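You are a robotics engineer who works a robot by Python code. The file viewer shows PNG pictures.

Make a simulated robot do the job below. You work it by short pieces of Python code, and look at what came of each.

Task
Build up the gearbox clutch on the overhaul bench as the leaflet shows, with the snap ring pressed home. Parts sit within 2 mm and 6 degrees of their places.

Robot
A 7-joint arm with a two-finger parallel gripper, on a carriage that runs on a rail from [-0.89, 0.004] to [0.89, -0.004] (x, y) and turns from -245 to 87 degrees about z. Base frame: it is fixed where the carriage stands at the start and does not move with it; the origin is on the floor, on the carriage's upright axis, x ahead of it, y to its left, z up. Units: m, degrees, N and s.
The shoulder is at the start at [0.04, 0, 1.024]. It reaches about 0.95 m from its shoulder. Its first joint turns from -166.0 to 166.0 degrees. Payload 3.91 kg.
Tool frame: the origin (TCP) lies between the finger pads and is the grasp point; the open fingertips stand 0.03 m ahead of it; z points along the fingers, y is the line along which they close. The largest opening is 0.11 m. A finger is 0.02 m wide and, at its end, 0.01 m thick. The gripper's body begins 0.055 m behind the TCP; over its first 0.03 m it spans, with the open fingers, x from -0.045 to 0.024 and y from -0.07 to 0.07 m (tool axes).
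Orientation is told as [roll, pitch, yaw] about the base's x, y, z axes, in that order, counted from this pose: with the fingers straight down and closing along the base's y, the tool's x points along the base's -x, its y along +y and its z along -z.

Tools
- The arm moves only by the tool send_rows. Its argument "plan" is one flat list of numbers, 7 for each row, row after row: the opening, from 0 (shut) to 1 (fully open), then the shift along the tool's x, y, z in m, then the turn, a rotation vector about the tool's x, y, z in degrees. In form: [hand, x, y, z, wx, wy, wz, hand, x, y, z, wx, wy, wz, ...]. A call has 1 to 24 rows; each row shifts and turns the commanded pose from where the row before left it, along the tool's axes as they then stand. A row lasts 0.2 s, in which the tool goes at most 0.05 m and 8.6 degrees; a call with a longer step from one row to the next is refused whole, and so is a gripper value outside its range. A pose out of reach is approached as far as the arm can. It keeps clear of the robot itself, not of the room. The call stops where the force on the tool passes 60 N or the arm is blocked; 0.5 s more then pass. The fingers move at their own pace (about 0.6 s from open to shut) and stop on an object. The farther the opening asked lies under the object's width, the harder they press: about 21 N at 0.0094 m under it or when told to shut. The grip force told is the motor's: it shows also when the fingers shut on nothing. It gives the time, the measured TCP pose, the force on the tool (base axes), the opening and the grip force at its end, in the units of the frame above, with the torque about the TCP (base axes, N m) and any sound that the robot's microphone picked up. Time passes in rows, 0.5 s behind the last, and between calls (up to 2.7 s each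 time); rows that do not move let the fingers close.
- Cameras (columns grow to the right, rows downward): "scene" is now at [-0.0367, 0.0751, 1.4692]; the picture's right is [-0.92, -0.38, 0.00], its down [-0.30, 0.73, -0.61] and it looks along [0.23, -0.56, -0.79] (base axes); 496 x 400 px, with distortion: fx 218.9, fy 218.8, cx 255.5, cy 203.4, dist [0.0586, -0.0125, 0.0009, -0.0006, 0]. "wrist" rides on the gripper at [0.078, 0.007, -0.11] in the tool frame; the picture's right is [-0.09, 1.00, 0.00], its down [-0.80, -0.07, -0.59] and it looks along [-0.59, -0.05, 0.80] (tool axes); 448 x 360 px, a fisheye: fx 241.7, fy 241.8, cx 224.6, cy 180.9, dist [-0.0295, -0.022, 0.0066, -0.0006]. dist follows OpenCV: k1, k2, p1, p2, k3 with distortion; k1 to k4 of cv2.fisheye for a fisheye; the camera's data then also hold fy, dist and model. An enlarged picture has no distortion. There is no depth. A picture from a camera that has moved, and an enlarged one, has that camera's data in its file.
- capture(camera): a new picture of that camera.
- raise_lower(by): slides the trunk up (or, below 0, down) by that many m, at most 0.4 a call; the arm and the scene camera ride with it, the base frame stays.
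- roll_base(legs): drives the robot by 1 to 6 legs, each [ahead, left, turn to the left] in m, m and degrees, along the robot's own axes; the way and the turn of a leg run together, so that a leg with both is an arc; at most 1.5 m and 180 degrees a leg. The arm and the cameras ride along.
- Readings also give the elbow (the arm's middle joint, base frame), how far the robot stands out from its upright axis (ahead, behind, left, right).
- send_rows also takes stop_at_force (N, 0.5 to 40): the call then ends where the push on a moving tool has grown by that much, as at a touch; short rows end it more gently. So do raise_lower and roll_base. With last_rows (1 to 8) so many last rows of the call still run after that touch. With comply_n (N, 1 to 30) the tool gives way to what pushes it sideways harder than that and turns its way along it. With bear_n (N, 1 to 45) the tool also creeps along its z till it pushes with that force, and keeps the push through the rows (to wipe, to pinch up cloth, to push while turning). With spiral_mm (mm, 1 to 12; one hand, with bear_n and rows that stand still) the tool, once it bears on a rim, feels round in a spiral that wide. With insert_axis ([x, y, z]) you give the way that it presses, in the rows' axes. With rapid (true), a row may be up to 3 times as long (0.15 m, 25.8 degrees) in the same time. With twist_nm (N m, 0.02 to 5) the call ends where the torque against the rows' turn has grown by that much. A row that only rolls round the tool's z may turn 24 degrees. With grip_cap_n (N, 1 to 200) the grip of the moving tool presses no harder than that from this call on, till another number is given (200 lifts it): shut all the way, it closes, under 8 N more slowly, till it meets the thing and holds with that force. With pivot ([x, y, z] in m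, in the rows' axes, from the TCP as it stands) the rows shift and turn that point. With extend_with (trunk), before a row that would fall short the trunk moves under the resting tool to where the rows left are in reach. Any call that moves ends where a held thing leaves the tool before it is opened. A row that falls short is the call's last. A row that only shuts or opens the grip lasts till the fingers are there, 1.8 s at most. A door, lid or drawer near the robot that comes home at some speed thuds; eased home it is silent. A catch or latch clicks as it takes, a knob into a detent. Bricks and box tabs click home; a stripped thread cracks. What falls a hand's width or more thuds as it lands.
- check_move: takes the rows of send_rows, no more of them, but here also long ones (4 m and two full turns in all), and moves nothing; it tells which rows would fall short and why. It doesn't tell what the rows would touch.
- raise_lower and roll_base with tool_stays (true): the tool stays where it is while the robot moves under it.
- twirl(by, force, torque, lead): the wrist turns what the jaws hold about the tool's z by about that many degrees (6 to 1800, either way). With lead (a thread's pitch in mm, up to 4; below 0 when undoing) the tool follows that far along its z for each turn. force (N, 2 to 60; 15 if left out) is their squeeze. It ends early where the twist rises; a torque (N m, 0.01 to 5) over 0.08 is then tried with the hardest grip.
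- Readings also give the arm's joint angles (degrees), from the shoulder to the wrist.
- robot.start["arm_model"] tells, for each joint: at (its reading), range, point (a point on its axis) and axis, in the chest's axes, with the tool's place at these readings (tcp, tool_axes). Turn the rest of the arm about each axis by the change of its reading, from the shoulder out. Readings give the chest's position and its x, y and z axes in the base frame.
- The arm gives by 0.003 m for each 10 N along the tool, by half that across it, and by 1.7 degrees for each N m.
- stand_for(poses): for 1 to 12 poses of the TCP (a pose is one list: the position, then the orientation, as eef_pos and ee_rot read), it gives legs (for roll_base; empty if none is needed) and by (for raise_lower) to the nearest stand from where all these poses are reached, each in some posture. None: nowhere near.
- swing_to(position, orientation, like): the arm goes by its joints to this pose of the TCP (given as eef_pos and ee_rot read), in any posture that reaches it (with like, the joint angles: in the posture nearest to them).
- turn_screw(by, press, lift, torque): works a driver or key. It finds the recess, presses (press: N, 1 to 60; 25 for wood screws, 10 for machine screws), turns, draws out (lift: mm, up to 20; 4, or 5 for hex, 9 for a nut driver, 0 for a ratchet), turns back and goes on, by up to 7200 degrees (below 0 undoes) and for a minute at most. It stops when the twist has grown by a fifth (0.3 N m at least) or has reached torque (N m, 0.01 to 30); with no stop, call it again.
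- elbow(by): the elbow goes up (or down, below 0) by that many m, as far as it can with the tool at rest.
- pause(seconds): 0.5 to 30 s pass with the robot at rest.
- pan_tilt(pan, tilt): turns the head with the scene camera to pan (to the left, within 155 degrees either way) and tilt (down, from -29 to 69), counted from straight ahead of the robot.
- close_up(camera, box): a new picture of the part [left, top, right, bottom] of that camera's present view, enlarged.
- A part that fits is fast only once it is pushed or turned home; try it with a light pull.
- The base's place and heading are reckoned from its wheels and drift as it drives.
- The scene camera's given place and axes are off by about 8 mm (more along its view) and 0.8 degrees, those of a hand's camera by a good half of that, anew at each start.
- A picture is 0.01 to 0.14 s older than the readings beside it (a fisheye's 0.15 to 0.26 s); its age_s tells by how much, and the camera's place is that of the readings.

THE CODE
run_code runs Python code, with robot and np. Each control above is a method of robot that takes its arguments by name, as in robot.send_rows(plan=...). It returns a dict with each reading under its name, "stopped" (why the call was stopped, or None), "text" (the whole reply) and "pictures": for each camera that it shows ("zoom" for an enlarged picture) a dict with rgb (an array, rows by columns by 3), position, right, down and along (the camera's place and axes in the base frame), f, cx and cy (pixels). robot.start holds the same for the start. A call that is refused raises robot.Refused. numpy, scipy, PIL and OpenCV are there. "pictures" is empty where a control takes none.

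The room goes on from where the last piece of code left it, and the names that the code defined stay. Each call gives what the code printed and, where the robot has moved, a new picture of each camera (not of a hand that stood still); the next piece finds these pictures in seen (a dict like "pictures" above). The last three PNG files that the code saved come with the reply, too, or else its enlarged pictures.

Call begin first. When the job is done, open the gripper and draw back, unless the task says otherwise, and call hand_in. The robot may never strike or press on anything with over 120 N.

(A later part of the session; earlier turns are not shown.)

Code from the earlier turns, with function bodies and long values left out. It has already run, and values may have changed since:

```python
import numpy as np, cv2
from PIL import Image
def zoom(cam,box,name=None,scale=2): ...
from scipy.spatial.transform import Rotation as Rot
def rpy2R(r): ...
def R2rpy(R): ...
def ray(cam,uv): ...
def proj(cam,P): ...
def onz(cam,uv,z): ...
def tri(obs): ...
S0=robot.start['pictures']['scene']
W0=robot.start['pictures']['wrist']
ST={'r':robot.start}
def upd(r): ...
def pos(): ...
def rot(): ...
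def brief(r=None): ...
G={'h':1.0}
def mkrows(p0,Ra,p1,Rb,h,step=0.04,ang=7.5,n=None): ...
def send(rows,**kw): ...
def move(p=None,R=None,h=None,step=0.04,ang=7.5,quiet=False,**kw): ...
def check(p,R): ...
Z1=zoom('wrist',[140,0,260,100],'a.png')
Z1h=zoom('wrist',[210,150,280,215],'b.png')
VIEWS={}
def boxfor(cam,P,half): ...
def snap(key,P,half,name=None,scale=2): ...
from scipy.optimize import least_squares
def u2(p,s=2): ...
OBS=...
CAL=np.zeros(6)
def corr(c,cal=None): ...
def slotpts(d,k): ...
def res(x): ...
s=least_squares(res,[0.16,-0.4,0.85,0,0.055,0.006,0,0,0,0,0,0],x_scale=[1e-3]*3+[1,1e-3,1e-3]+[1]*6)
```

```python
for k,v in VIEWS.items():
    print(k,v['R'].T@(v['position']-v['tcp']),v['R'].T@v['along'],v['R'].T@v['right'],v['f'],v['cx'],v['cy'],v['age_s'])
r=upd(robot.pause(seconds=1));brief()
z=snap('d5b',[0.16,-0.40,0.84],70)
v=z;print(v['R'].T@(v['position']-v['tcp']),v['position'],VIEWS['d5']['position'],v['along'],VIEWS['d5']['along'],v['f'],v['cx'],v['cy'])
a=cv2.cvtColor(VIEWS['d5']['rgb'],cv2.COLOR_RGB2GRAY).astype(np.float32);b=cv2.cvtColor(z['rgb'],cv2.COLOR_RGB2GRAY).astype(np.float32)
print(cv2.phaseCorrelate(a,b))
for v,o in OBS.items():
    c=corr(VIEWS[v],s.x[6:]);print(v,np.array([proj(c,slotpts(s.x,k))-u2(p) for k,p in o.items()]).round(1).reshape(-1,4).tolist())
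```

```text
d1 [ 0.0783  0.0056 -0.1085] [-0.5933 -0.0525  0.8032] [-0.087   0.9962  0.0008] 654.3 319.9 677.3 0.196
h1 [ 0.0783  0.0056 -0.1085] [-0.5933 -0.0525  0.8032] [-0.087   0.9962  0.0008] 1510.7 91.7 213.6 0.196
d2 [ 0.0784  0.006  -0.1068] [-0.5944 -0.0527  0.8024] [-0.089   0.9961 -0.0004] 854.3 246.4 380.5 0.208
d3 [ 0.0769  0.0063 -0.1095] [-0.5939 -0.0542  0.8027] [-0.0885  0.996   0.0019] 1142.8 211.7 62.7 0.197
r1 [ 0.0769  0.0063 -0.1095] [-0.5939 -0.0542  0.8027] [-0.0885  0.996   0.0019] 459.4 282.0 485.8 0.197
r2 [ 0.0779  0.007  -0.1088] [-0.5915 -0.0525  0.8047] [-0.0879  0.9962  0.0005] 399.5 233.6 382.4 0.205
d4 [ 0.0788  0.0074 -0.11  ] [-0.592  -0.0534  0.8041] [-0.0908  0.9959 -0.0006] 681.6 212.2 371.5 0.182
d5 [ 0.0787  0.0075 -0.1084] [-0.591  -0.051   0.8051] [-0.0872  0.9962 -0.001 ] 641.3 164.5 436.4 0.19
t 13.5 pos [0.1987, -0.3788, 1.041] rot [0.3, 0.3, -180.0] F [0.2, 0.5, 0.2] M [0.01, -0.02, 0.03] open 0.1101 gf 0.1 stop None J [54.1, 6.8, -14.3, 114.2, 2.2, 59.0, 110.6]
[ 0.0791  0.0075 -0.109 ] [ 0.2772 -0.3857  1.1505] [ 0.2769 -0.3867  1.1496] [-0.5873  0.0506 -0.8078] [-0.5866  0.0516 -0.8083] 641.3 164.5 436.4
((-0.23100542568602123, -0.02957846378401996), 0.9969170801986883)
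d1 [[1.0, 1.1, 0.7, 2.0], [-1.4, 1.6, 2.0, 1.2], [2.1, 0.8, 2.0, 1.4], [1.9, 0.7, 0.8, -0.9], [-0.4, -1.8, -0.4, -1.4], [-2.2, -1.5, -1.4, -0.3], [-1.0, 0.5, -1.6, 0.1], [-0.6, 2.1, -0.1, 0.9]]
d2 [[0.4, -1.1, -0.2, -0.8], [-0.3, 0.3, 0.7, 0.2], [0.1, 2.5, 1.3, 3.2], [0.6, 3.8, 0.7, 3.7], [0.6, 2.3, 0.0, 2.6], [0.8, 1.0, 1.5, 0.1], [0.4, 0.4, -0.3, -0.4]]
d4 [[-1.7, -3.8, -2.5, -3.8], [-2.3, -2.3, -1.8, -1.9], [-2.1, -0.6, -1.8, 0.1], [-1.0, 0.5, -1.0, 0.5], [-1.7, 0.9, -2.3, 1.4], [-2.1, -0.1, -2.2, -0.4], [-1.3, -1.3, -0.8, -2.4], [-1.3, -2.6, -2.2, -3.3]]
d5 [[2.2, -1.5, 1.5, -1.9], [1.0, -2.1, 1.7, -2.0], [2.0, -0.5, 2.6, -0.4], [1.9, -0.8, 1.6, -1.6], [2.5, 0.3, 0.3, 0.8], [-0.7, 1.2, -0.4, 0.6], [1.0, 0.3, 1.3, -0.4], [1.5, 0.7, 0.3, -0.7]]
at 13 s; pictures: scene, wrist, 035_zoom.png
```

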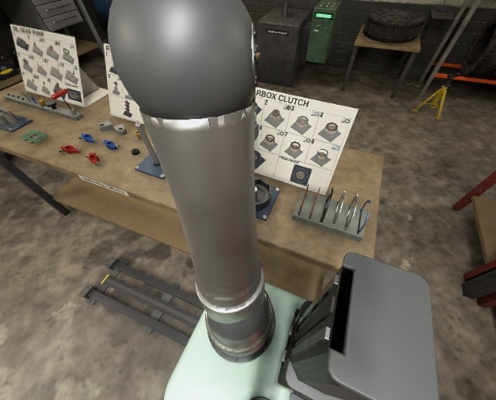

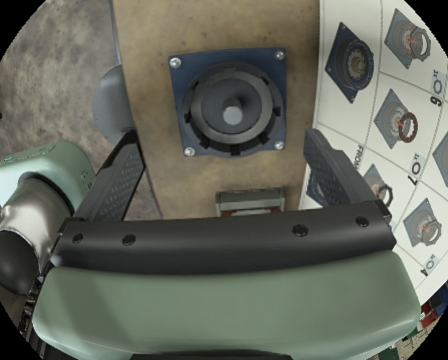

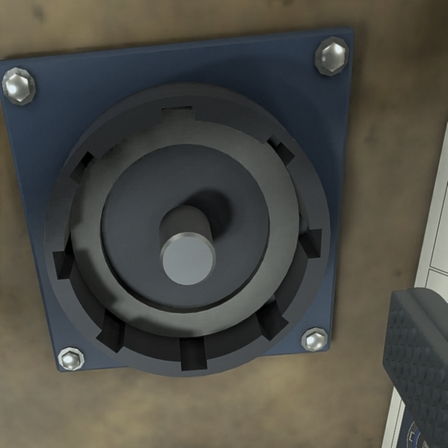

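```python
for v,o in OBS.items():
    def rs(x):
        c=corr(VIEWS[v],np.r_[0,0,0,x[3:5],0])
        d=[x[0],x[1],x[2],x[5],0.060,x[6]]
        return np.concatenate([(proj(c,slotpts(d,k))-u2(p)).ravel() for k,p in o.items()])
    s1=least_squares(rs,[0.16,-0.4,0.85,0,0,0,0.006],x_scale=[1e-3]*3+[1,1,1,1e-3])
    print(v,s1.x,np.sqrt(np.mean(s1.fun**2)),np.sqrt(np.diag(np.linalg.inv(s1.jac.T@s1.jac)))*0.3)
    def rs(x):
        c=VIEWS[v]
        d=[x[0],x[1],x[2],x[3],0.060,x[4]]
        return np.concatenate([(proj(c,slotpts(d,k))-u2(p)).ravel() for k,p in o.items()])
    s1=least_squares(rs,[0.16,-0.4,0.85,0,0.006],x_scale=[1e-3]*3+[1,1e-3])
    print('   ',s1.x,np.sqrt(np.mean(s1.fun**2)),VIEWS[v]['position'])
```

```text
d1 [ 0.1655 -0.3985  0.8692 -0.5089 -0.052  -0.3293  0.0064] 0.615300974517123 [0.0018 0.0019 0.0004 0.2841 0.3547 0.2071 0.    ]
    [ 0.1623 -0.398   0.8689 -0.2761  0.0064] 0.622279396124926 [ 0.1402 -0.3549  1.2279]
d2 [ 0.1616 -0.393   0.8673 -0.3394  0.5367  0.0132  0.0064] 0.43491247627580715 [0.0007 0.0011 0.0007 0.1369 0.16   0.0742 0.    ]
    [ 0.1596 -0.3965  0.8656 -0.1811  0.0064] 0.49015847887530606 [-0.0271 -0.3734  1.2072]
d4 [ 0.1682 -0.3884  0.8683 -0.007   0.5924 -0.0251  0.0064] 0.33329233114689877 [0.0009 0.0006 0.0005 0.1317 0.1638 0.0776 0.    ]
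    [ 0.165  -0.3882  0.8681 -0.2787  0.0064] 0.38492160680874227 [ 0.1674 -0.2504  1.1508]
d5 [ 0.1709 -0.3861  0.8677 -0.2851 -0.3617 -0.9101  0.0064] 0.5973603373569506 [0.0007 0.001  0.0004 0.1579 0.1957 0.0951 0.    ]
    [ 0.1721 -0.3881  0.8671 -0.7485  0.0064] 0.6126483672978319 [ 0.2769 -0.3867  1.1496]
at 13 s; pictures: none, as the robot has not moved
```

```python
L=[]
for i in range(6):
    r=upd(robot.pause(seconds=0.5));c=robot.capture(camera='wrist');w=c['pictures']['wrist']
    print(r['eef_pos'],r['ee_rot'],r['joint angles'],w['position'],w['along'],r['chest position'])
print(c['text']);print(c.keys())
z=zoom('scene',[283,158,321,190],'a.png')
z=zoom('wrist',[320,15,390,115],'b.png')
```

```text
[0.1987, -0.3788, 1.041] [0.3, 0.3, -180.0] [54.1, 6.8, -14.3, 114.2, 2.2, 59.0, 110.6] [ 0.2772 -0.3857  1.1505] [-0.5873  0.0506 -0.8077] [-0.0, 0.0005, 1.0235]
[0.1987, -0.3788, 1.041] [0.3, 0.3, -180.0] [54.1, 6.8, -14.3, 114.2, 2.2, 59.0, 110.6] [ 0.2772 -0.3857  1.1505] [-0.5873  0.0506 -0.8077] [-0.0, 0.0005, 1.0235]
[0.1987, -0.3788, 1.041] [0.3, 0.3, -180.0] [54.1, 6.8, -14.3, 114.2, 2.2, 59.0, 110.6] [ 0.2772 -0.3857  1.1505] [-0.5873  0.0506 -0.8077] [-0.0, 0.0005, 1.0235]
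[0.1987, -0.3788, 1.041] [0.3, 0.3, -180.0] [54.1, 6.8, -14.3, 114.2, 2.2, 59.0, 110.6] [ 0.2772 -0.3857  1.1505] [-0.5873  0.0506 -0.8077] [-0.0, 0.0005, 1.0235]
[0.1987, -0.3788, 1.041] [0.3, 0.3, -180.0] [54.1, 6.8, -14.3, 114.2, 2.2, 59.0, 110.6] [ 0.2772 -0.3857  1.1505] [-0.5873  0.0506 -0.8077] [-0.0, 0.0005, 1.0235]
[0.1987, -0.3788, 1.041] [0.3, 0.3, -180.0] [54.1, 6.8, -14.3, 114.2, 2.2, 59.0, 110.6] [ 0.2772 -0.3857  1.1505] [-0.5873  0.0506 -0.8077] [-0.0, 0.0005, 1.0235]
taken
dict_keys(['stopped', 'text', 'taken', 'pictures'])
at 17 s; pictures: scene, wrist, a.png, b.png
```

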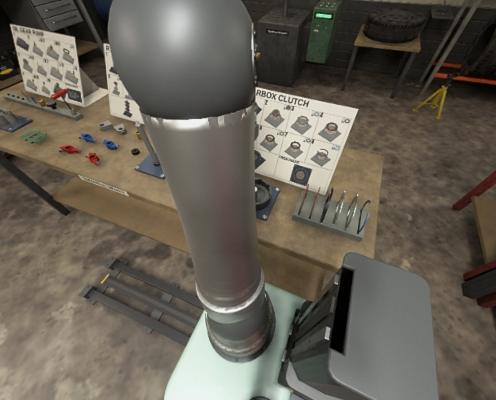

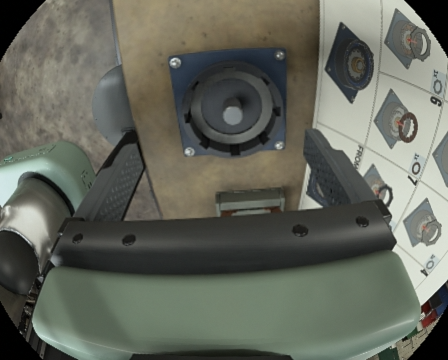

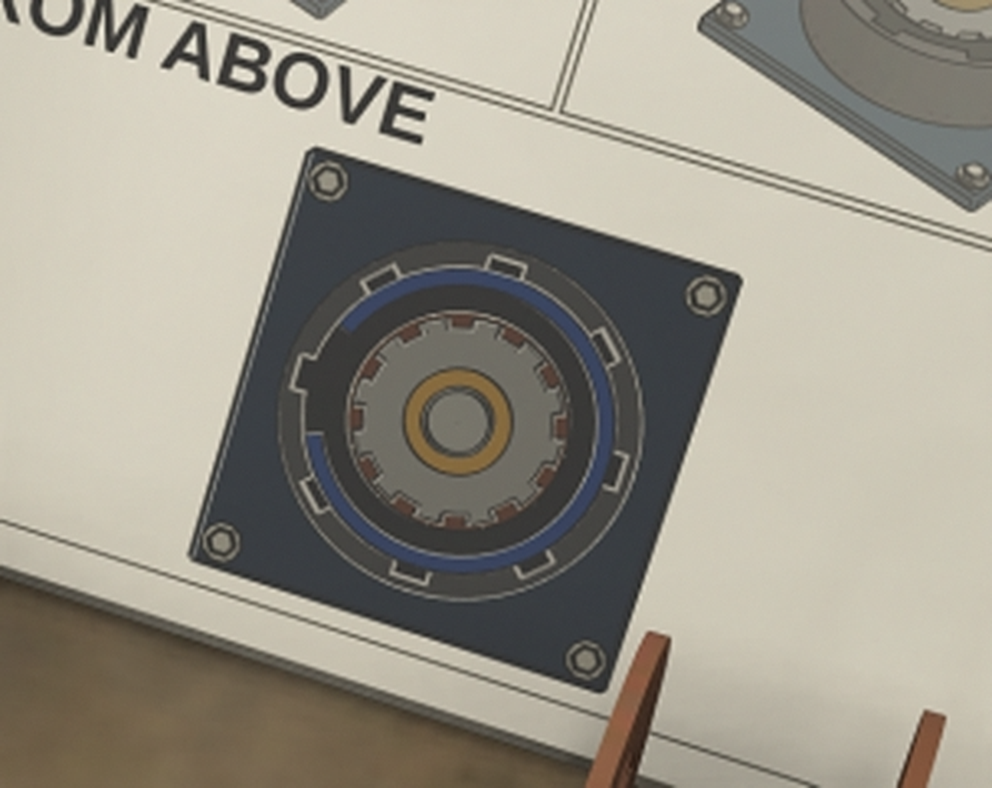

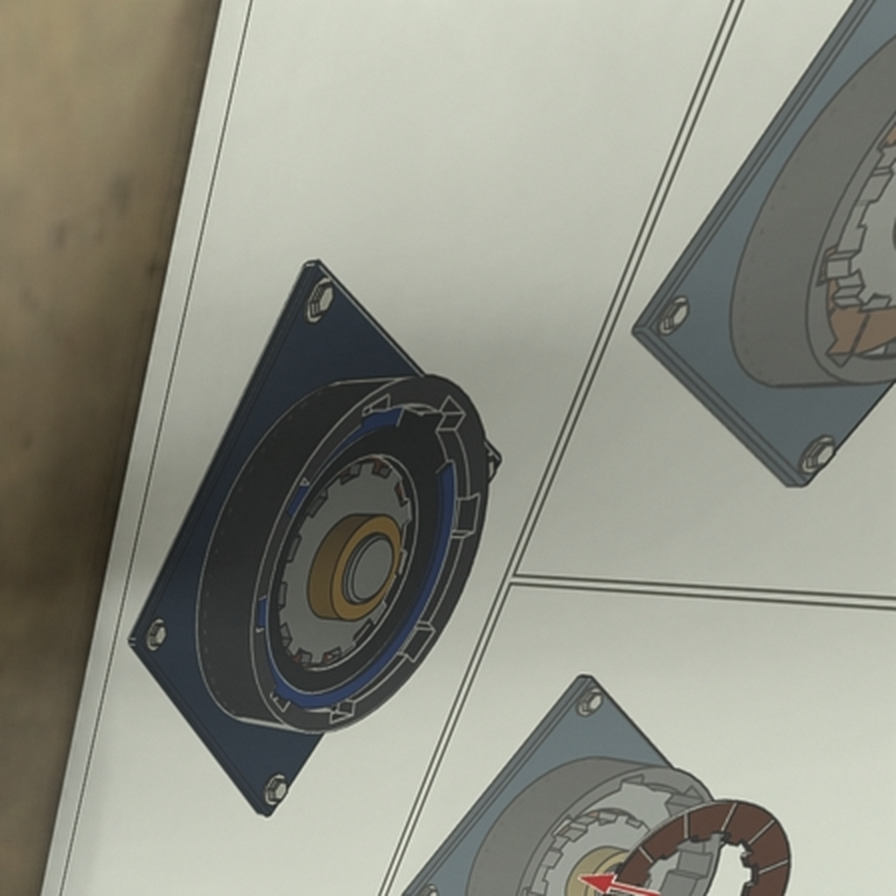

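```python
from scipy.ndimage import map_coordinates, gaussian_filter, gaussian_filter1d
def pproj(c,P):
    Q=P-c['position'];z=Q@c['along']
    return np.stack([Q@c['right']/z*c['f']+c['cx'],Q@c['down']/z*c['f']+c['cy']],1)
def prep(c):
    if 'L' not in c:
        im=c['rgb'].astype(float)
        c['L']=gaussian_filter(np.log(im+20),(0.6,0.6,0))
    return c['L']
def measure(c,P,T,win,thr=0.02):
    L=prep(c);uv=pproj(c,P);t=pproj(c,P+T*1e-4)-uv;t/=np.linalg.norm(t,axis=1,keepdims=True)+1e-12
    n=np.stack([-t[:,1],t[:,0]],1)
    s=np.arange(-win-1,win+1.01,0.25)
    prof=0
    for a in (-1,0,1):
        pts=uv[:,None,:]+n[:,None,:]*s[None,:,None]+a*t[:,None,:]
        prof=prof+np.stack([map_coordinates(L[...,k],[pts[...,1],pts[...,0]],order=1,mode='nearest') for k in range(3)],-1)/3
    g=np.linalg.norm(gaussian_filter1d(prof,1.5,axis=1,order=1),axis=2)*4/np.sqrt(3)
    ism=np.zeros_like(g,bool);ism[:,1:-1]=(g[:,1:-1]>=g[:,:-2])&(g[:,1:-1]>g[:,2:])
    sc=np.where(ism&(np.abs(s)<=win)[None],g*np.exp(-0.5*(s/win)**2)[None],0)
    i=np.clip(sc.argmax(1),1,len(s)-2);k=np.arange(len(P))
    a,b,cc=g[k,i-1],g[k,i],g[k,i+1];off=s[i]+0.25*0.5*(a-cc)/np.minimum(a-2*b+cc,-1e-9)
    H,Wd=L.shape[:2]
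    ok=(sc.max(1)>thr)&(uv[:,0]>3)&(uv[:,0]<Wd-4)&(uv[:,1]>3)&(uv[:,1]<H-4)
    return uv+n*off[:,None],n,ok
def efit(fun,x0,xs,prior=None,wins=(6,4,2.5,1.5,1.5),fs=0.5,thr=0.02,verbose=True):
    # fun(x)-> list of (cam,P,T[,mask])
    x=np.array(x0,float)
    for w in wins:
        ms=[]
        for it in fun(x):
            q,n,ok=measure(it[0],it[1],it[2],w,thr)
            if len(it)>3: ok&=it[3]
            ms.append((q,n,ok))
        def rs(x):
            e=np.concatenate([(((pproj(it[0],it[1])-q)*n).sum(1))[ok] for it,(q,n,ok) in zip(fun(x),ms)])
            sc=max(fs,w/4)
            e=np.sign(e)*sc*np.sqrt(np.log1p((e/sc)**2))
            return np.r_[e,prior(x)] if prior else e
        s=least_squares(rs,x,x_scale=xs,max_nfev=15,diff_step=None);x=s.x
    if verbose:
        e=np.concatenate([(((pproj(it[0],it[1])-q)*n).sum(1))[ok] for it,(q,n,ok) in zip(fun(x),ms)])
        print('edges',len(e),'of',sum(len(m[2]) for m in ms),'med|e|',np.median(np.abs(e)).round(3),'inl',(np.abs(e)<0.7).mean().round(2))
    return x
def arc(r,z,a0=0,a1=360,ds=0.0015):
    n=max(2,int(np.radians(a1-a0)*abs(round(r,2)+1e-3)/ds)) if np.isscalar(ds) and ds<1 else int(ds)
    a=np.radians(a0+(a1-a0)*(np.arange(n)+0.5)/n)
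    return np.stack([r*np.cos(a),r*np.sin(a),np.full(n,z)],1),np.stack([-np.sin(a),np.cos(a),0*a],1)
def seg(p,q,n):
    p=np.array(p,float);q=np.array(q,float);f=(np.arange(n)+1)/(n+1)
    return p+f[:,None]*(q-p),np.tile((q-p)/np.linalg.norm(q-p),(n,1))
def cat(L): return np.concatenate([a for a,b in L]),np.concatenate([b for a,b in L])
def Rz(a): return Rot.from_euler('z',a,degrees=True).as_matrix()
def place(PT,c,R): return PT[0]@R.T+np.array(c),PT[1]@R.T
def rep(PT,n): return cat([place(PT,[0,0,0],Rz(360*k/n)) for k in range(n)])
def drum_top(Ro,Ri,Rs,hw):
    one=cat([arc(Ri,0,9,36,14),seg([Rs,-hw,0],[Rs,hw,0],8),seg([Ri,hw,0],[Rs,hw,0],3),seg([Ri,-hw,0],[Rs,-hw,0],3)])
    return cat([rep(one,8),arc(Ro,0,0,360,140)])
def draw(c,Ps,name,scale=2,cols=((255,0,0),(0,255,0),(0,255,255),(255,255,0)),gamma=1.0):
    im=c['rgb']
    if gamma!=1: im=(255*(im/255.)**gamma).astype(np.uint8)
    im=cv2.resize(im,None,fx=scale,fy=scale,interpolation=cv2.INTER_CUBIC)
    for P,col in zip(Ps,cols*5):
        for u in (proj(c,P)+0.5)*scale-0.5:
            if np.all(np.abs(u)<5000): cv2.circle(im,(int(round(u[0]*16)),int(round(u[1]*16))),14,col,-1,cv2.LINE_AA,4)
    if name: Image.fromarray(im).save(name)
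    return im
def rect(c,ctr,half,z=None,n=900,R=np.eye(3)):
    g=(np.arange(n)+0.5)/n*2*half-half
    X,Y=np.meshgrid(g,-g)
    P=np.stack([X,Y,0*X],-1).reshape(-1,3)@R.T+np.array(ctr)
    uv=proj(c,P).reshape(n,n,2).astype(np.float32)
    return cv2.remap(c['rgb'],uv[...,0],uv[...,1],cv2.INTER_CUBIC)
# joint fit w/ per-view translation from corners
names=list(OBS)
def res(x):
    out=[]
    for i,v in enumerate(names):
        c=corr(VIEWS[v],x[6:12]+x[12+6*i:18+6*i])
        for k,p in OBS[v].items(): out.append((proj(c,slotpts(x,k))-u2(p)).ravel()/0.5)
        out.append(x[12+6*i:18+6*i]/[.8,.8,.8,.12,.12,.12])
    out.append(x[6:9]/4);out.append(x[9:12]/0.5)
    return np.concatenate(out)
s=least_squares(res,[0.166,-0.393,0.867,0,0.06,0.006]+[0]*30,x_scale=[1e-3]*3+[1,1e-3,1e-3]+[1]*30)
print(s.x[:12],s.x[12:].reshape(-1,6));print(np.sqrt(np.diag(np.linalg.inv(s.jac.T@s.jac)))[:12])
XB=s.x
c=corr(VIEWS['d5'],XB[6:12]+XB[30:36])
im=rect(c,XB[:3],0.09);Image.fromarray((255*(im/255.)**0.7).astype(np.uint8)).save('a.png')
```

```text
[ 0.1672 -0.393   0.8646 -0.7423  0.0606  0.0065  3.5803  1.9505  1.6908 -0.2752  0.0155  0.405 ] [[ 0.4917 -0.0187  0.0711 -0.0218 -0.0232  0.1195]
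 [ 0.0412  0.9719 -0.2027 -0.1432 -0.0102  0.1286]
 [-1.0915 -0.5945  0.509   0.1202 -0.0907  0.0534]
 [ 0.7018 -0.2807 -0.3098  0.0289  0.125  -0.2781]]
[0.0005 0.0006 0.0046 0.3587 0.0004 0.0001 1.0747 2.5312 3.2865 0.1278 0.242  0.2925]
at 17 s; pictures: a.png
```

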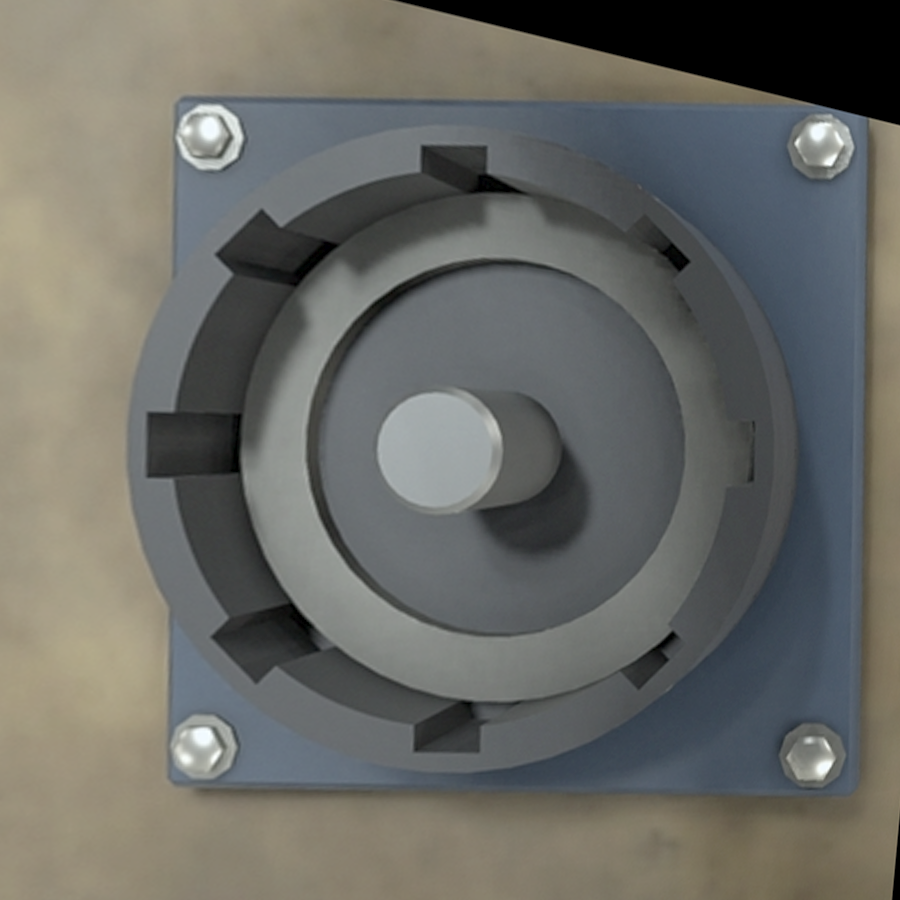

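```python
CMD={'p':pos(),'R':rot()}
def go(p=None,R=None,h=None,step=0.04,ang=7.5,quiet=False,**kw):
    # rows reckoned from the commanded pose
    if h is not None: G['h']=h
    p=CMD['p'].copy() if p is None else np.array(p,float)
    if R is None: R=CMD['R']
    R=np.array(R,float)
    if R.shape==(3,): R=rpy2R(R)
    rows=mkrows(CMD['p'],CMD['R'],p,R,G['h'],step,ang)
    for i in range(0,len(rows),24):
        r=send(rows[i:i+24],**kw)
        if r['stopped']: break
    if r['stopped']: CMD['p']=pos();CMD['R']=rot()
    else: CMD['p']=p;CMD['R']=R
    if not quiet:
        brief(r)
    return r
def err(): return (pos()-CMD['p'])*1000, np.degrees(Rot.from_matrix(rot()@CMD['R'].T).as_rotvec())
D=np.array([0.167,-0.393,0.865])
def lookpose(target,rpy,dist,off=(0,0)):
    R=rpy2R(rpy)
    dirt=np.array([-0.36,-0.03,0.93]);dirt/=np.linalg.norm(dirt)
    cam=np.array(target)-R@dirt*dist
    return cam-R@np.array([0.078,0.007,-0.11]),R
poses=[([0,0,-180],0.24),([20,0,-170],0.27),([0,-25,-150],0.25),([0,20,-130],0.3),([0,0,-90],0.23),([-20,0,-90],0.27),([0,-20,-80],0.26),([15,10,-60],0.28),([0,0,-45],0.24),([0,25,-20],0.26),([0,0,0],0.23),([-15,-15,0],0.3)]
for rpy,d in poses:
    p,R=lookpose(D,rpy,d);print(rpy,p,p-R[:,2]*0.2,p+R@np.array([0.078,0.007,-0.11]))
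# leaflet corners
print(tri([(S0,[359,109]),(VIEWS['r2'],[0,0])])[0] if 0 else '')
print(onz(S0,[[320,200],[236,84],[359,109]],0.81))
```

```text
[0, 0, -180] [ 0.1756 -0.3932  0.9787] [ 0.1756 -0.3932  1.1787] [ 0.2536 -0.4002  1.0887]
[20, 0, -170] [ 0.1779 -0.3429  0.9985] [ 0.166  -0.2756  1.1865] [ 0.2493 -0.2988  1.1043]
[0, -25, -150] [ 0.2219 -0.3619  0.9713] [ 0.2951 -0.3197  1.1526] [ 0.3269 -0.3094  1.0381]
[0, 20, -130] [ 0.1495 -0.417   1.0348] [ 0.1056 -0.4694  1.2227] [ 0.1778 -0.3941  1.1648]
[0, 0, -90] [ 0.1669 -0.388   0.9694] [ 0.1669 -0.388   1.1694] [ 0.1739 -0.31    1.0794]
[-20, 0, -90] [ 0.2165 -0.3736  0.9978] [ 0.2849 -0.3736  1.1857] [ 0.2607 -0.2956  1.0987]
[0, -20, -80] [ 0.1574 -0.3336  0.984 ] [ 0.1455 -0.2663  1.1719] [ 0.145  -0.2232  1.0607]
[15, 10, -60] [ 0.1357 -0.4142  1.013 ] [ 0.1076 -0.4691  1.2033] [ 0.0879 -0.3748  1.133 ]
[0, 0, -45] [ 0.1611 -0.3868  0.9787] [ 0.1611 -0.3868  1.1787] [ 0.1109 -0.3267  1.0887]
[0, 25, -20] [ 0.2064 -0.4065  0.9916] [ 0.2858 -0.4354  1.1729] [ 0.186  -0.3916  1.1243]
[0, 0, 0] [ 0.162  -0.3931  0.9694] [ 0.162  -0.3931  1.1694] [ 0.084  -0.3861  1.0794]
[-15, -15, 0] [ 0.0955 -0.3471  1.0149] [ 0.0455 -0.2954  1.2015] [-0.0069 -0.3119  1.0956]

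[[-0.066  -0.5009  0.81  ]
 [ 0.6342 -1.2286  0.81  ]
 [-0.1217 -1.2148  0.81  ]]
at 17 s; pictures: none, as the robot has not moved
```

```python
def snap(key,P,half,name=None,scale=2,c=None):
    c=c or ST['r'].get('pictures',{}).get('wrist') or robot.capture(camera='wrist')['pictures']['wrist']
    b=[int(round(x)) for x in boxfor(c,P,half)]
    z=zoom('wrist',b,name,scale)
    z['tcp']=pos();z['R']=rot();z['cp']=CMD['p'].copy();z['cR']=CMD['R'].copy();z['J']=ST['r']['joint angles']
    VIEWS[key]=z
    return z
ims=[]
for i,(rpy,d) in enumerate(poses):
    p,R=lookpose(D,rpy,d)
    r=go(p,R,quiet=True);e=err()
    upd(robot.pause(seconds=0.5))
    print(i,r['stopped'],e,err(),r['joint angles'])
    if r['stopped']: break
    z=snap('c%d'%i,D,0.078/d*242);ims.append(cv2.resize(z['rgb'],(300,300)))
Image.fromarray(np.vstack([np.hstack(ims[i:i+4]) for i in range(0,12,4)])).save('a.png')
```

```text
0 None (array([ 1.7006,  1.6166, -0.8151]), array([ 0.2, -0. , -0. ])) (array([ 1.8006,  1.5166, -0.5151]), array([ 0.4   , -0.1   ,  0.0003])) [56.7, 12.8, -15.9, 118.1, 4.9, 50.0, 104.6]
1 None (array([ 1.7027,  0.4412, -0.1178]), array([ 0.3303, -0.1446,  0.1005])) (array([ 1.4027,  0.5412, -0.1178]), array([ 0.4287, -0.1275,  0.0007])) [50.8, -4.2, -14.1, 136.4, -12.0, 29.0, 114.6]
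2 None (array([ 1.3285, -1.3827,  0.3502]), array([ 0.3856, -0.124 , -0.2261])) (array([ 1.1285, -0.8827,  0.6502]), array([ 0.3069, -0.1696, -0.284 ])) [46.7, 14.0, -4.9, 120.6, -29.5, 53.5, 118.1]
3 None (array([ 0.3763,  0.7713, -1.059 ]), array([ 0.3997, -0.4572,  0.0653])) (array([ 0.3763,  0.5713, -1.559 ]), array([ 0.4596, -0.3857, -0.    ])) [77.9, 17.0, -5.2, 103.4, 16.9, 74.7, 40.1]
4 None (array([ 0.9841, -0.1911, -0.1937]), array([ 0.6,  0. , -0. ])) (array([0.8841, 0.0089, 0.0063]), array([ 0.5,  0. , -0. ])) [71.1, 12.2, -0.9, 119.9, 0.6, 48.4, 17.5]
5 None (array([ 1.8915, -0.0243,  0.2474]), array([ 0.2003,  0.0995, -0.2998])) (array([1.9915, 0.1757, 0.0474]), array([ 0.3   , -0.0005, -0.2   ])) [56.0, 15.8, -0.6, 111.6, -18.0, 65.3, 43.1]
6 None (array([0.7361, 0.1402, 0.7335]), array([ 0.3117, -0.0408, -0.066 ])) (array([0.2361, 0.3402, 0.9335]), array([ 0.3117, -0.0408, -0.066 ])) [62.3, -4.9, -5.8, 140.0, -10.1, 25.9, 20.3]
7 None (array([ 1.0043, -0.2988,  0.4988]), array([ 0.4565, -0.1914, -0.1705])) (array([ 1.2043, -0.3988, -0.0012]), array([ 0.3206, -0.1563, -0.2526])) [73.6, 18.4, -10.2, 105.0, 13.9, 72.9, -28.1]
8 None (array([ 1.4275, -1.3339, -0.6151]), array([ 0.3535, -0.071 , -0.1005])) (array([ 1.7275, -1.1339, -0.2151]), array([ 0.495 , -0.0707, -0.001 ])) [65.6, 11.2, -7.7, 119.7, 2.2, 49.7, -29.5]
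9 None (array([ 1.2264, -0.2397, -0.1413]), array([ 0.222 , -0.1862,  0.2735])) (array([ 1.2264, -0.4397, -0.3413]), array([ 0.2219, -0.1864,  0.1735])) [56.7, 23.9, -4.6, 101.8, -14.7, 74.2, -35.1]
10 None (array([ 2.5911, -0.7159, -0.5937]), array([ 0.3   ,  0.1   , -0.0003])) (array([ 2.3911, -0.6159, -0.1937]), array([ 0.4002,  0.1997, -0.1007])) [71.8, 12.8, -1.0, 119.1, 0.3, 48.5, -72.9]
11 None (array([ 0.5942,  0.041 , -0.3457]), array([ 0.0962, -0.4001, -0.0738])) (array([ 0.7942,  0.241 , -0.2457]), array([ 0.1928, -0.3002, -0.0477])) [81.1, -6.9, -7.8, 136.5, 23.1, 36.9, -103.8]
at 38 s; pictures: scene, wrist, a.png
```

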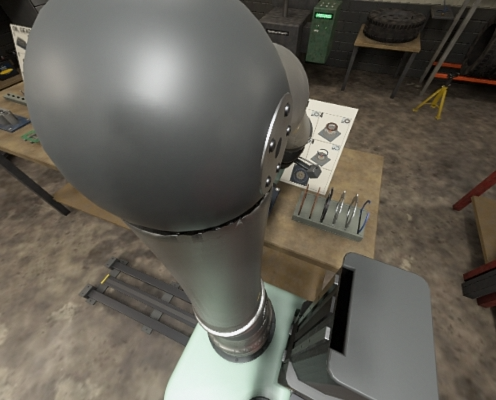

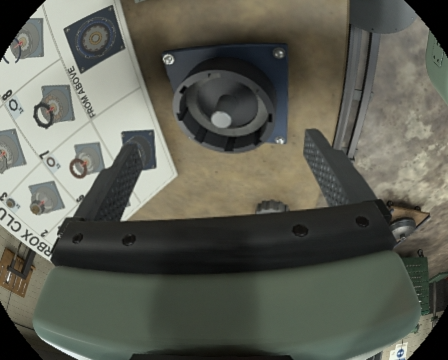

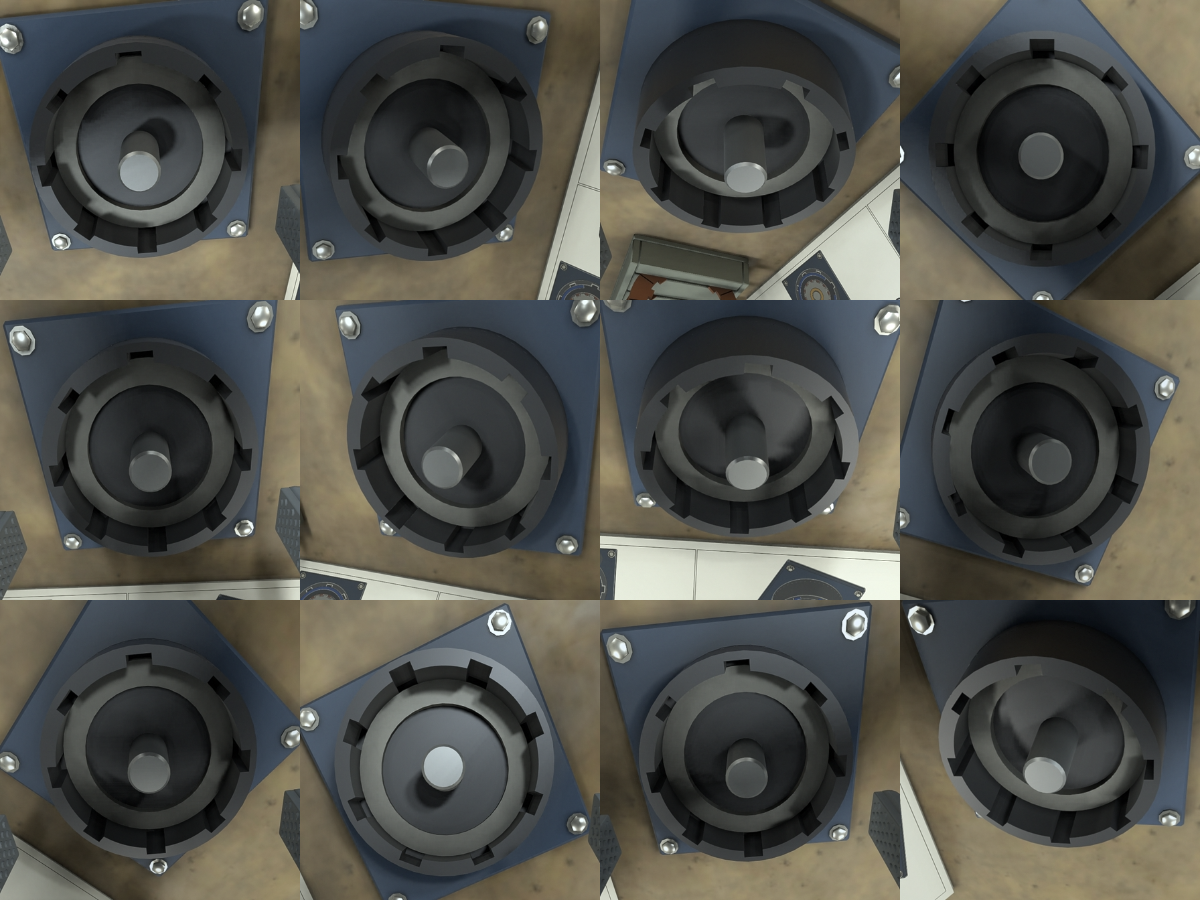

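```python
CAL=XB[6:12].copy()
DP=np.array([0.0646,0.055,0.0606,0.0065,0.0413,-0.0266,0.0111,0.008])
def drum_model(q):
    return cat([drum_top(*q[:4]),arc(q[4],q[5],0,360,120),arc(q[6],q[7],0,360,60)])
def coarse(c,P,T,rng=14):
    L=prep(c);gx=cv2.Sobel(L,cv2.CV_64F,1,0)/8;gy=cv2.Sobel(L,cv2.CV_64F,0,1)/8
    uv=pproj(c,P);t=pproj(c,P+T*1e-4)-uv;t/=np.linalg.norm(t,axis=1,keepdims=True);n=np.stack([-t[:,1],t[:,0]],1)
    gx=gaussian_filter(gx.mean(2),0.7);gy=gaussian_filter(gy.mean(2),0.7);best=(-1,None)
    for dx in range(-rng,rng+1):
        for dy in range(-rng,rng+1):
            cc=[uv[:,1]+dy,uv[:,0]+dx]
            sc=np.minimum(np.abs(map_coordinates(gx,cc,order=1)*n[:,0]+map_coordinates(gy,cc,order=1)*n[:,1]),0.06).mean()
            if sc>best[0]: best=(sc,(dx,dy))
    return best[1]
DC=XB[:3].copy();DY=XB[3]
names=['c%d'%i for i in range(12)]+['d1','d2','d4','d5']
PV={}
for v in names: prep(VIEWS[v])
def fitview(v,x0=None,wins=(4,2.5,1.5,1.5),verbose=True):
    PT=place(drum_model(DP),DC,Rz(DY))
    if x0 is None:
        c=corr(VIEWS[v]);dx,dy=coarse(c,*PT);dist=(DC-c['position'])@c['along']
        x0=CAL+np.r_[-dx/c['f']*dist*1000,-dy/c['f']*dist*1000,0,0,0,0]
    return efit(lambda x:[(corr(VIEWS[v],x),*PT)],x0,[1]*6,prior=lambda x:(x-CAL)/[10,10,10,1,1,1]*0.3,wins=wins,verbose=verbose)
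for v in names: PV[v]=fitview(v,verbose=False)
for it in range(3):
    cams=[corr(VIEWS[v],PV[v]) for v in names]
    def f(q):
        PT=place(drum_model(q),DC,Rz(DY));return [(c,*PT) for c in cams]
    DP=efit(f,DP,[1e-3]*8,wins=(3,1.5,1.5));print(DP*1000)
    for v in names: PV[v]=fitview(v,PV[v],wins=(2,1.5),verbose=False)
for v in names: print(v,PV[v])
draw(corr(VIEWS['c5'],PV['c5']),[place(drum_model(DP),DC,Rz(DY))[0]],'a.png',gamma=0.7);
```

```text
edges 8261 of 8704 med|e| 0.121 inl 0.98
[ 64.5802  55.515   60.5491   6.5855  41.2787 -26.5005  11.086    8.118 ]
edges 8257 of 8704 med|e| 0.092 inl 0.98
[ 64.5797  55.5189  60.5509   6.5862  41.2668 -26.369   11.0826   8.2122]
edges 8255 of 8704 med|e| 0.086 inl 0.98
[ 64.5799  55.5206  60.5518   6.5865  41.2611 -26.3169  11.0832   8.2278]
c0 [ 4.2322  0.485   3.9848 -0.0086  0.1905  0.6109]
c1 [ 1.4836  0.3889  3.948  -0.1493  0.2304  0.6346]
c2 [ 2.4482 -0.7504  3.4922 -0.0106  0.0448  0.4362]
c3 [ 1.3726  4.2205  3.3102 -0.0436  0.4417  0.7719]
c4 [-0.5806  1.0739  4.0961 -0.0022  0.1531  0.6269]
c5 [1.4284 1.9302 4.8557 0.1696 0.1665 0.6453]
c6 [1.1016 1.0875 3.1143 0.0099 0.0844 0.5422]
c7 [-0.538   2.3974  5.1686 -0.0408  0.2231  0.7341]
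c8 [-0.7309  0.1635  3.2307 -0.0701  0.2422  0.7315]
c9 [0.6074 1.1474 3.2901 0.1505 0.4574 0.6991]
c10 [ 0.3105 -1.3778  2.2243 -0.0707  0.2315  0.7106]
c11 [ 0.381  -0.3214  1.6268  0.1261  0.103   0.6374]
d1 [ 1.5315  3.0823  2.8727 -0.0586  0.3141  0.8011]
d2 [ 1.8507  5.7797  1.876  -0.0049  0.2648  0.6474]
d4 [1.2188 2.3942 3.3436 0.0583 0.1666 0.5534]
d5 [ 2.318   1.9014  2.3183 -0.1716  0.5096  0.2708]
at 38 s; pictures: a.png
```

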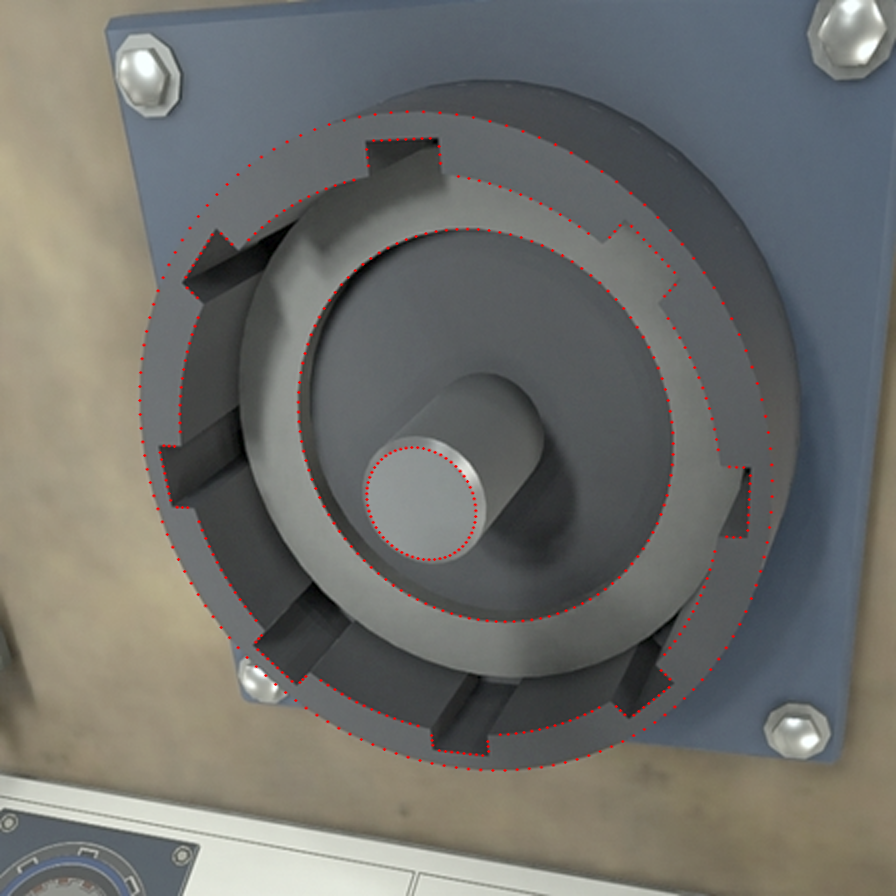

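```python
def camM(c):
    M=np.stack([c['right'],c['down'],c['along']],1);U,_,Vt=np.linalg.svd(M);return U@Vt
def RV(v): return Rot.from_rotvec(np.radians(v)).as_matrix()
def LOG(R): return np.degrees(Rot.from_matrix(R).as_rotvec())
# nominal camera in tool frame
cn=['c%d'%i for i in range(12)]
Mn=Rot.from_matrix([VIEWS[v]['R'].T@camM(VIEWS[v]) for v in names]).mean().as_matrix()
tn=np.mean([VIEWS[v]['R'].T@(VIEWS[v]['position']-VIEWS[v]['tcp']) for v in names],0);print(tn,Mn)
REL={v:(corr(VIEWS[v],PV[v])['position']-DC,camM(corr(VIEWS[v],PV[v]))) for v in names}
offp=np.mean([VIEWS[v]['tcp']-VIEWS[v]['cp'] for v in cn],0);offR=np.mean([LOG(VIEWS[v]['R']@VIEWS[v]['cR'].T) for v in cn],0);print(offp,offR)
def toolpose(v,mode):
    z=VIEWS[v]
    if mode=='cmd': return z['cp']+offp,RV(offR)@z['cR']
    if mode=='tcp': return z['tcp'],z['R']
    R=camM(z)@Mn.T;return z['position']-R@tn,R
HE={}
for mode,nn in (('cmd',cn),('tcp',names),('cam',names)):
    def rs(x,raw=False):
        out=[]
        for v in nn:
            p,R=toolpose(v,mode);Rd=RV(x[9:12])
            pc=DC+x[6:9]/1000+Rd@REL[v][0]*(1+x[12]/100);Mc=Rd@REL[v][1]
            Rt=Mc@(Mn@RV(x[3:6])).T;pt=pc-Rt@(tn+x[:3]/1000)
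            out.append(np.r_[(pt-p)*1000,LOG(Rt@R.T)])
        out=np.array(out)
        return out if raw else (out/[.5,.5,.5,.1,.1,.1]).ravel()
    s=least_squares(rs,np.zeros(13));HE[mode]=s.x
    print(mode,s.x,'\n  sd',np.sqrt(np.diag(np.linalg.inv(s.jac.T@s.jac))),'\n  rms',rs(s.x,1).std(0))
    if mode=='cmd':print(rs(s.x,1))
```

```text
[ 0.0779  0.0069 -0.1091] [[-0.0883 -0.8006 -0.5927]
 [ 0.9961 -0.0712 -0.0522]
 [-0.0004 -0.595   0.8037]]
[ 0.0013 -0.     -0.0001] [ 0.3614 -0.1115 -0.0648]
cmd [-3.7417  0.5245  2.3953  0.0544  0.4679  0.22    1.3751  2.3987  3.5956  0.0261  0.0192  0.515  -1.6544] 
  sd [0.5921 0.2316 1.5905 0.0341 0.0583 0.075  0.1871 0.1843 0.4933 0.0339 0.0335 0.0878 0.6138] 
  rms [0.2897 0.3015 0.5136 0.0878 0.1256 0.1322]
[[ 0.4299  0.2091 -0.9733 -0.0196  0.0897  0.053 ]
 [-0.1801 -0.4323 -0.3035  0.0742 -0.0651 -0.0481]
 [ 0.1318 -0.4646  0.5727 -0.083   0.0569 -0.2076]
 [ 0.1641  0.292   0.0347 -0.1075 -0.1788  0.2182]
 [-0.3932  0.2939 -0.2389  0.1165  0.0346  0.0819]
 [-0.2772  0.1314  0.0968 -0.1446  0.0995 -0.1725]
 [-0.1796 -0.0698  0.8804 -0.0093  0.0766  0.0015]
 [-0.2486  0.1127  0.2591  0.0392 -0.0736 -0.1976]
 [ 0.2353 -0.2345  0.2807  0.1435 -0.0136  0.0689]
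 [ 0.5221 -0.0806 -0.2445 -0.0195 -0.0264  0.1791]
 [ 0.0867 -0.295   0.4027  0.0846  0.2636  0.0046]
 [-0.2912  0.5378 -0.7669 -0.063  -0.2215  0.0383]]
tcp [-3.1125  0.6139  1.2488 -0.011   0.5357  0.2719  1.046   1.9945  2.6171 -0.0063 -0.0566  0.4808 -0.7942] 
  sd [0.266  0.2009 0.7636 0.0283 0.0533 0.0688 0.1596 0.1584 0.4888 0.0279 0.0275 0.0812 0.2297] 
  rms [1.4613 0.6155 0.6948 0.0596 0.0728 0.1478]
cam [-3.7929  0.6186  1.8127 -0.0338  0.4671  0.3814  0.9669  0.9582  2.9541 -0.0489 -0.0861  0.3491 -1.1105] 
  sd [0.2661 0.2006 0.7635 0.0283 0.0534 0.0689 0.1595 0.1584 0.4888 0.0279 0.0275 0.0813 0.2297] 
  rms [1.4574 0.8279 0.9472 0.0576 0.0662 0.1282]
at 38 s; pictures: none, as the robot has not moved
```

```python
mode='tcp';nn=names
print(rs(HE['tcp'],1))
print(rs(HE['cmd'],1))
nn=cn
s=least_squares(rs,np.zeros(13));print(s.x,rs(s.x,1).std(0))
print(ST['r']['text'])
```

```text
[[-0.3509 -1.5098 -0.8928 -0.011  -0.0702 -0.0451]
 [-0.5573 -0.8164 -0.5076  0.0647 -0.178  -0.1214]
 [ 0.2243  0.4381 -0.5577  0.0387  0.0114 -0.0543]
 [ 0.3592 -0.5118  1.7078 -0.1351  0.0294  0.1488]
 [-0.6533  0.1159 -0.7711  0.0186 -0.0733 -0.0152]
 [-1.3308 -0.1027 -0.0913 -0.0462 -0.0087 -0.0946]
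 [ 0.1328 -0.234  -0.5212  0.067   0.0165 -0.0566]
 [-1.1853  0.1385  0.0909  0.0713 -0.0064 -0.0091]
 [-0.9866  0.5786  0.047  -0.0266 -0.0226 -0.0268]
 [ 0.0931 -0.2138 -0.0784  0.0459  0.0658 -0.0576]
 [-1.71   -0.2222  0.0716 -0.0655 -0.0507  0.0076]
 [-1.0364  0.1559 -0.752   0.0018 -0.0379 -0.0492]
 [ 1.6457  0.8283  0.0774  0.0508 -0.152  -0.0012]
 [ 4.6726  0.0367  0.8281 -0.0077 -0.1747 -0.0215]
 [ 0.0447  1.1848  1.1091  0.1105  0.0512 -0.105 ]
 [ 0.6382  0.1339  0.2403 -0.0167 -0.0225  0.5265]]
[[-0.1071 -1.3139 -0.5874 -0.0582  0.0784 -0.0122]
 [-0.3192 -0.9798 -0.315   0.0071 -0.0488 -0.1136]
 [ 0.2669  0.4118 -0.2068 -0.0284  0.1143  0.0118]
 [ 1.0513 -0.2856  1.4644 -0.2059  0.0954  0.1537]
 [-0.0137  0.2787 -0.3745 -0.022  -0.0766  0.0165]
 [-1.0051 -0.0507 -0.0799 -0.0834 -0.0119 -0.0375]
 [ 0.8479 -0.4163 -0.1824  0.0404  0.0059  0.0025]
 [-0.1893  0.5051  0.131   0.0798 -0.0296 -0.0096]
 [-0.2286  0.893   0.3665  0.0101 -0.0542  0.0048]
 [ 0.5593  0.3528 -0.0325  0.1202  0.0493 -0.0588]
 [-1.0408  0.3145  0.4671  0.0457 -0.0477  0.0393]
 [ 0.1782  0.2904 -0.6505  0.1057 -0.0328  0.0222]
 [ 1.9917  1.0182 -0.8858  0.1622 -0.1487  0.031 ]
 [ 6.4301  0.3127  0.2273  0.1037 -0.1714  0.011 ]
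 [ 0.8053  0.7877  0.9126  0.0704  0.0474 -0.0724]
 [ 0.7634  0.1858 -0.0275 -0.0636  0.1258  0.5585]]
[-3.4825  0.9605  3.2945  0.0123  0.4997  0.2873  1.6903  2.5194  3.0708  0.0068 -0.0216  0.4788 -1.7767] [0.5831 0.4041 0.5122 0.0631 0.0519 0.0627]
time_s: 38.1
eef_pos: [0.0963, -0.3469, 1.0147]
ee_rot: [-14.8, -15.3, -0.1]
force: [-0.2, -0.1, 0.7]
mean force: [-0.18, -0.04, 0.22]
moment: [-0.05, 0.04, 0.01]
opening: 0.1101
gripper_force: 0.0
joint angles: [81.0, -6.8, -7.7, 136.4, 22.9, 37.0, -103.5]
elbow: [0.0333, 0.0092, 1.4045]
trunk travel left (down, up): [-0.469, 0.121]
robot x, y, heading: [-0.0023, -0.0009, -0.1]
stands out: [1.1, 1.1, 0.22, 0.418]
chest position: [-0.0, 0.0005, 1.0237]
chest axes: [[1.0, 0.0, 0.0], [0.0, 1.0, 0.0], [0.0, 0.0, 1.0]]
head pan, tilt: [-67.6, 52.5]
at 38 s; pictures: none, as the robot has not moved
```

```python
def toolpose(v,mode):
    z=VIEWS[v]
    p1,R1=z['cp']+offp,RV(offR)@z['cR']
    return 0.7*p1+0.3*z['tcp'],RV(0.5*LOG(z['R']@R1.T))@R1
nn=cn
s=least_squares(lambda x:rs(np.r_[x[:9],0,0,x[9],-0.9]),np.zeros(10));x=s.x;print(x,rs(np.r_[x[:9],0,0,x[9],-0.9],1).std(0),np.sqrt(np.diag(np.linalg.inv(s.jac.T@s.jac))))
TC=tn+x[:3]/1000;MC=Mn@RV(x[3:6])
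DC=DC+x[6:9]/1000;DY=DY+x[9];DP=DP*0.991
print(TC,DC,DY,DP)
for v in cn:
    z=VIEWS[v];z['tp'],z['tR']=toolpose(v,0)
CMD['p']=CMD['p']+offp;CMD['R']=RV(offR)@CMD['R']
def setcam(z,p,R):
    o=dict(z);o['position']=p+R@TC;o['right'],o['down'],o['along']=(R@MC).T;o['tp']=p;o['tR']=R;return o
def best(w=0.3):
    return (1-w)*CMD['p']+w*pos(),RV(max(w,0.5)*LOG(rot()@CMD['R'].T))@CMD['R']
NOMW={k:W0[k] for k in ('f','fy','cx','cy','dist','model')}
def snap(key,P,size,name=None,scale=2,w=0.3,wait=0.5):
    # size: half width in m at P
    if wait: upd(robot.pause(seconds=wait))
    p,R=best(w);c=setcam(NOMW,p,R)
    P=np.array(P,float);half=max(30,size/np.linalg.norm(P-c['position'])*242)
    uv=proj(c,P)[0]
    b=[int(round(x)) for x in [max(0,uv[0]-half),max(0,uv[1]-half),min(448,uv[0]+half),min(360,uv[1]+half)]]
    z=zoom('wrist',b,name,scale);prep(z);z=setcam(z,p,R);z['open']=ST['r']['opening']
    VIEWS[key]=z;return z
HUB=np.array([0.4488,-0.3425,0.84])
for i,(rpy,d) in enumerate([([0,0,0],0.27),([0,0,-90],0.25),([0,-20,-60],0.25)]):
    p,R=lookpose(HUB,rpy,d);print(p)
    go(p,R);print(err())
    snap('hub%d'%i,HUB,0.055,'abc'[i]+'.png')
```

```text
[-2.9001  0.7194  0.7418  0.0247  0.4843  0.2515  1.5048  2.4089  3.4862  0.4995] [0.3208 0.2181 0.4826 0.0612 0.0666 0.0854] [0.1776 0.2231 0.494  0.0289 0.0574 0.0726 0.1718 0.1698 0.4919 0.087 ]
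[ 0.075   0.0077 -0.1083] [ 0.1687 -0.3906  0.8681] -0.24285602753519647 [ 0.064   0.055   0.06    0.0065  0.0409 -0.0261  0.011   0.0082]
[ 0.4294 -0.3414  0.9817]
t 40.3 pos [0.4282, -0.3397, 0.981] rot [0.1, 0.3, -0.1] F [0.0, 0.4, 0.2] M [0.0, 0.0, 0.01] open 0.1101 gf 0.0 stop None J [51.9, 25.8, 14.0, 98.1, -7.3, 57.3, -35.1]
(array([-1.1757,  1.6813, -0.6795]), array([ 0.1003,  0.2999, -0.1003]))
[ 0.4493 -0.3303  0.963 ]
t 43.5 pos [0.4491, -0.33, 0.9632] rot [0.1, 0.1, -90.0] F [-0.3, 0.3, 0.4] M [0.02, 0.02, 0.0] open 0.1101 gf 0.1 stop None J [35.9, 27.6, -4.1, 97.4, 2.6, 55.2, 49.0]
(array([-0.2173,  0.2923,  0.1634]), array([ 0.1   , -0.1   , -0.0001]))
[ 0.4225 -0.2959  0.9514]
t 45.5 pos [0.4212, -0.2955, 0.951] rot [0.1, -19.9, -59.9] F [-0.2, 0.5, -0.5] M [-0.02, -0.02, 0.02] open 0.1101 gf 0.0 stop None J [29.6, 16.3, -5.2, 120.0, -15.6, 26.5, 38.4]
(array([-1.2718,  0.3635, -0.4413]), array([ 0.1336, -0.0313,  0.1341]))
at 46 s; pictures: scene, wrist, a.png, b.png, c.png
```

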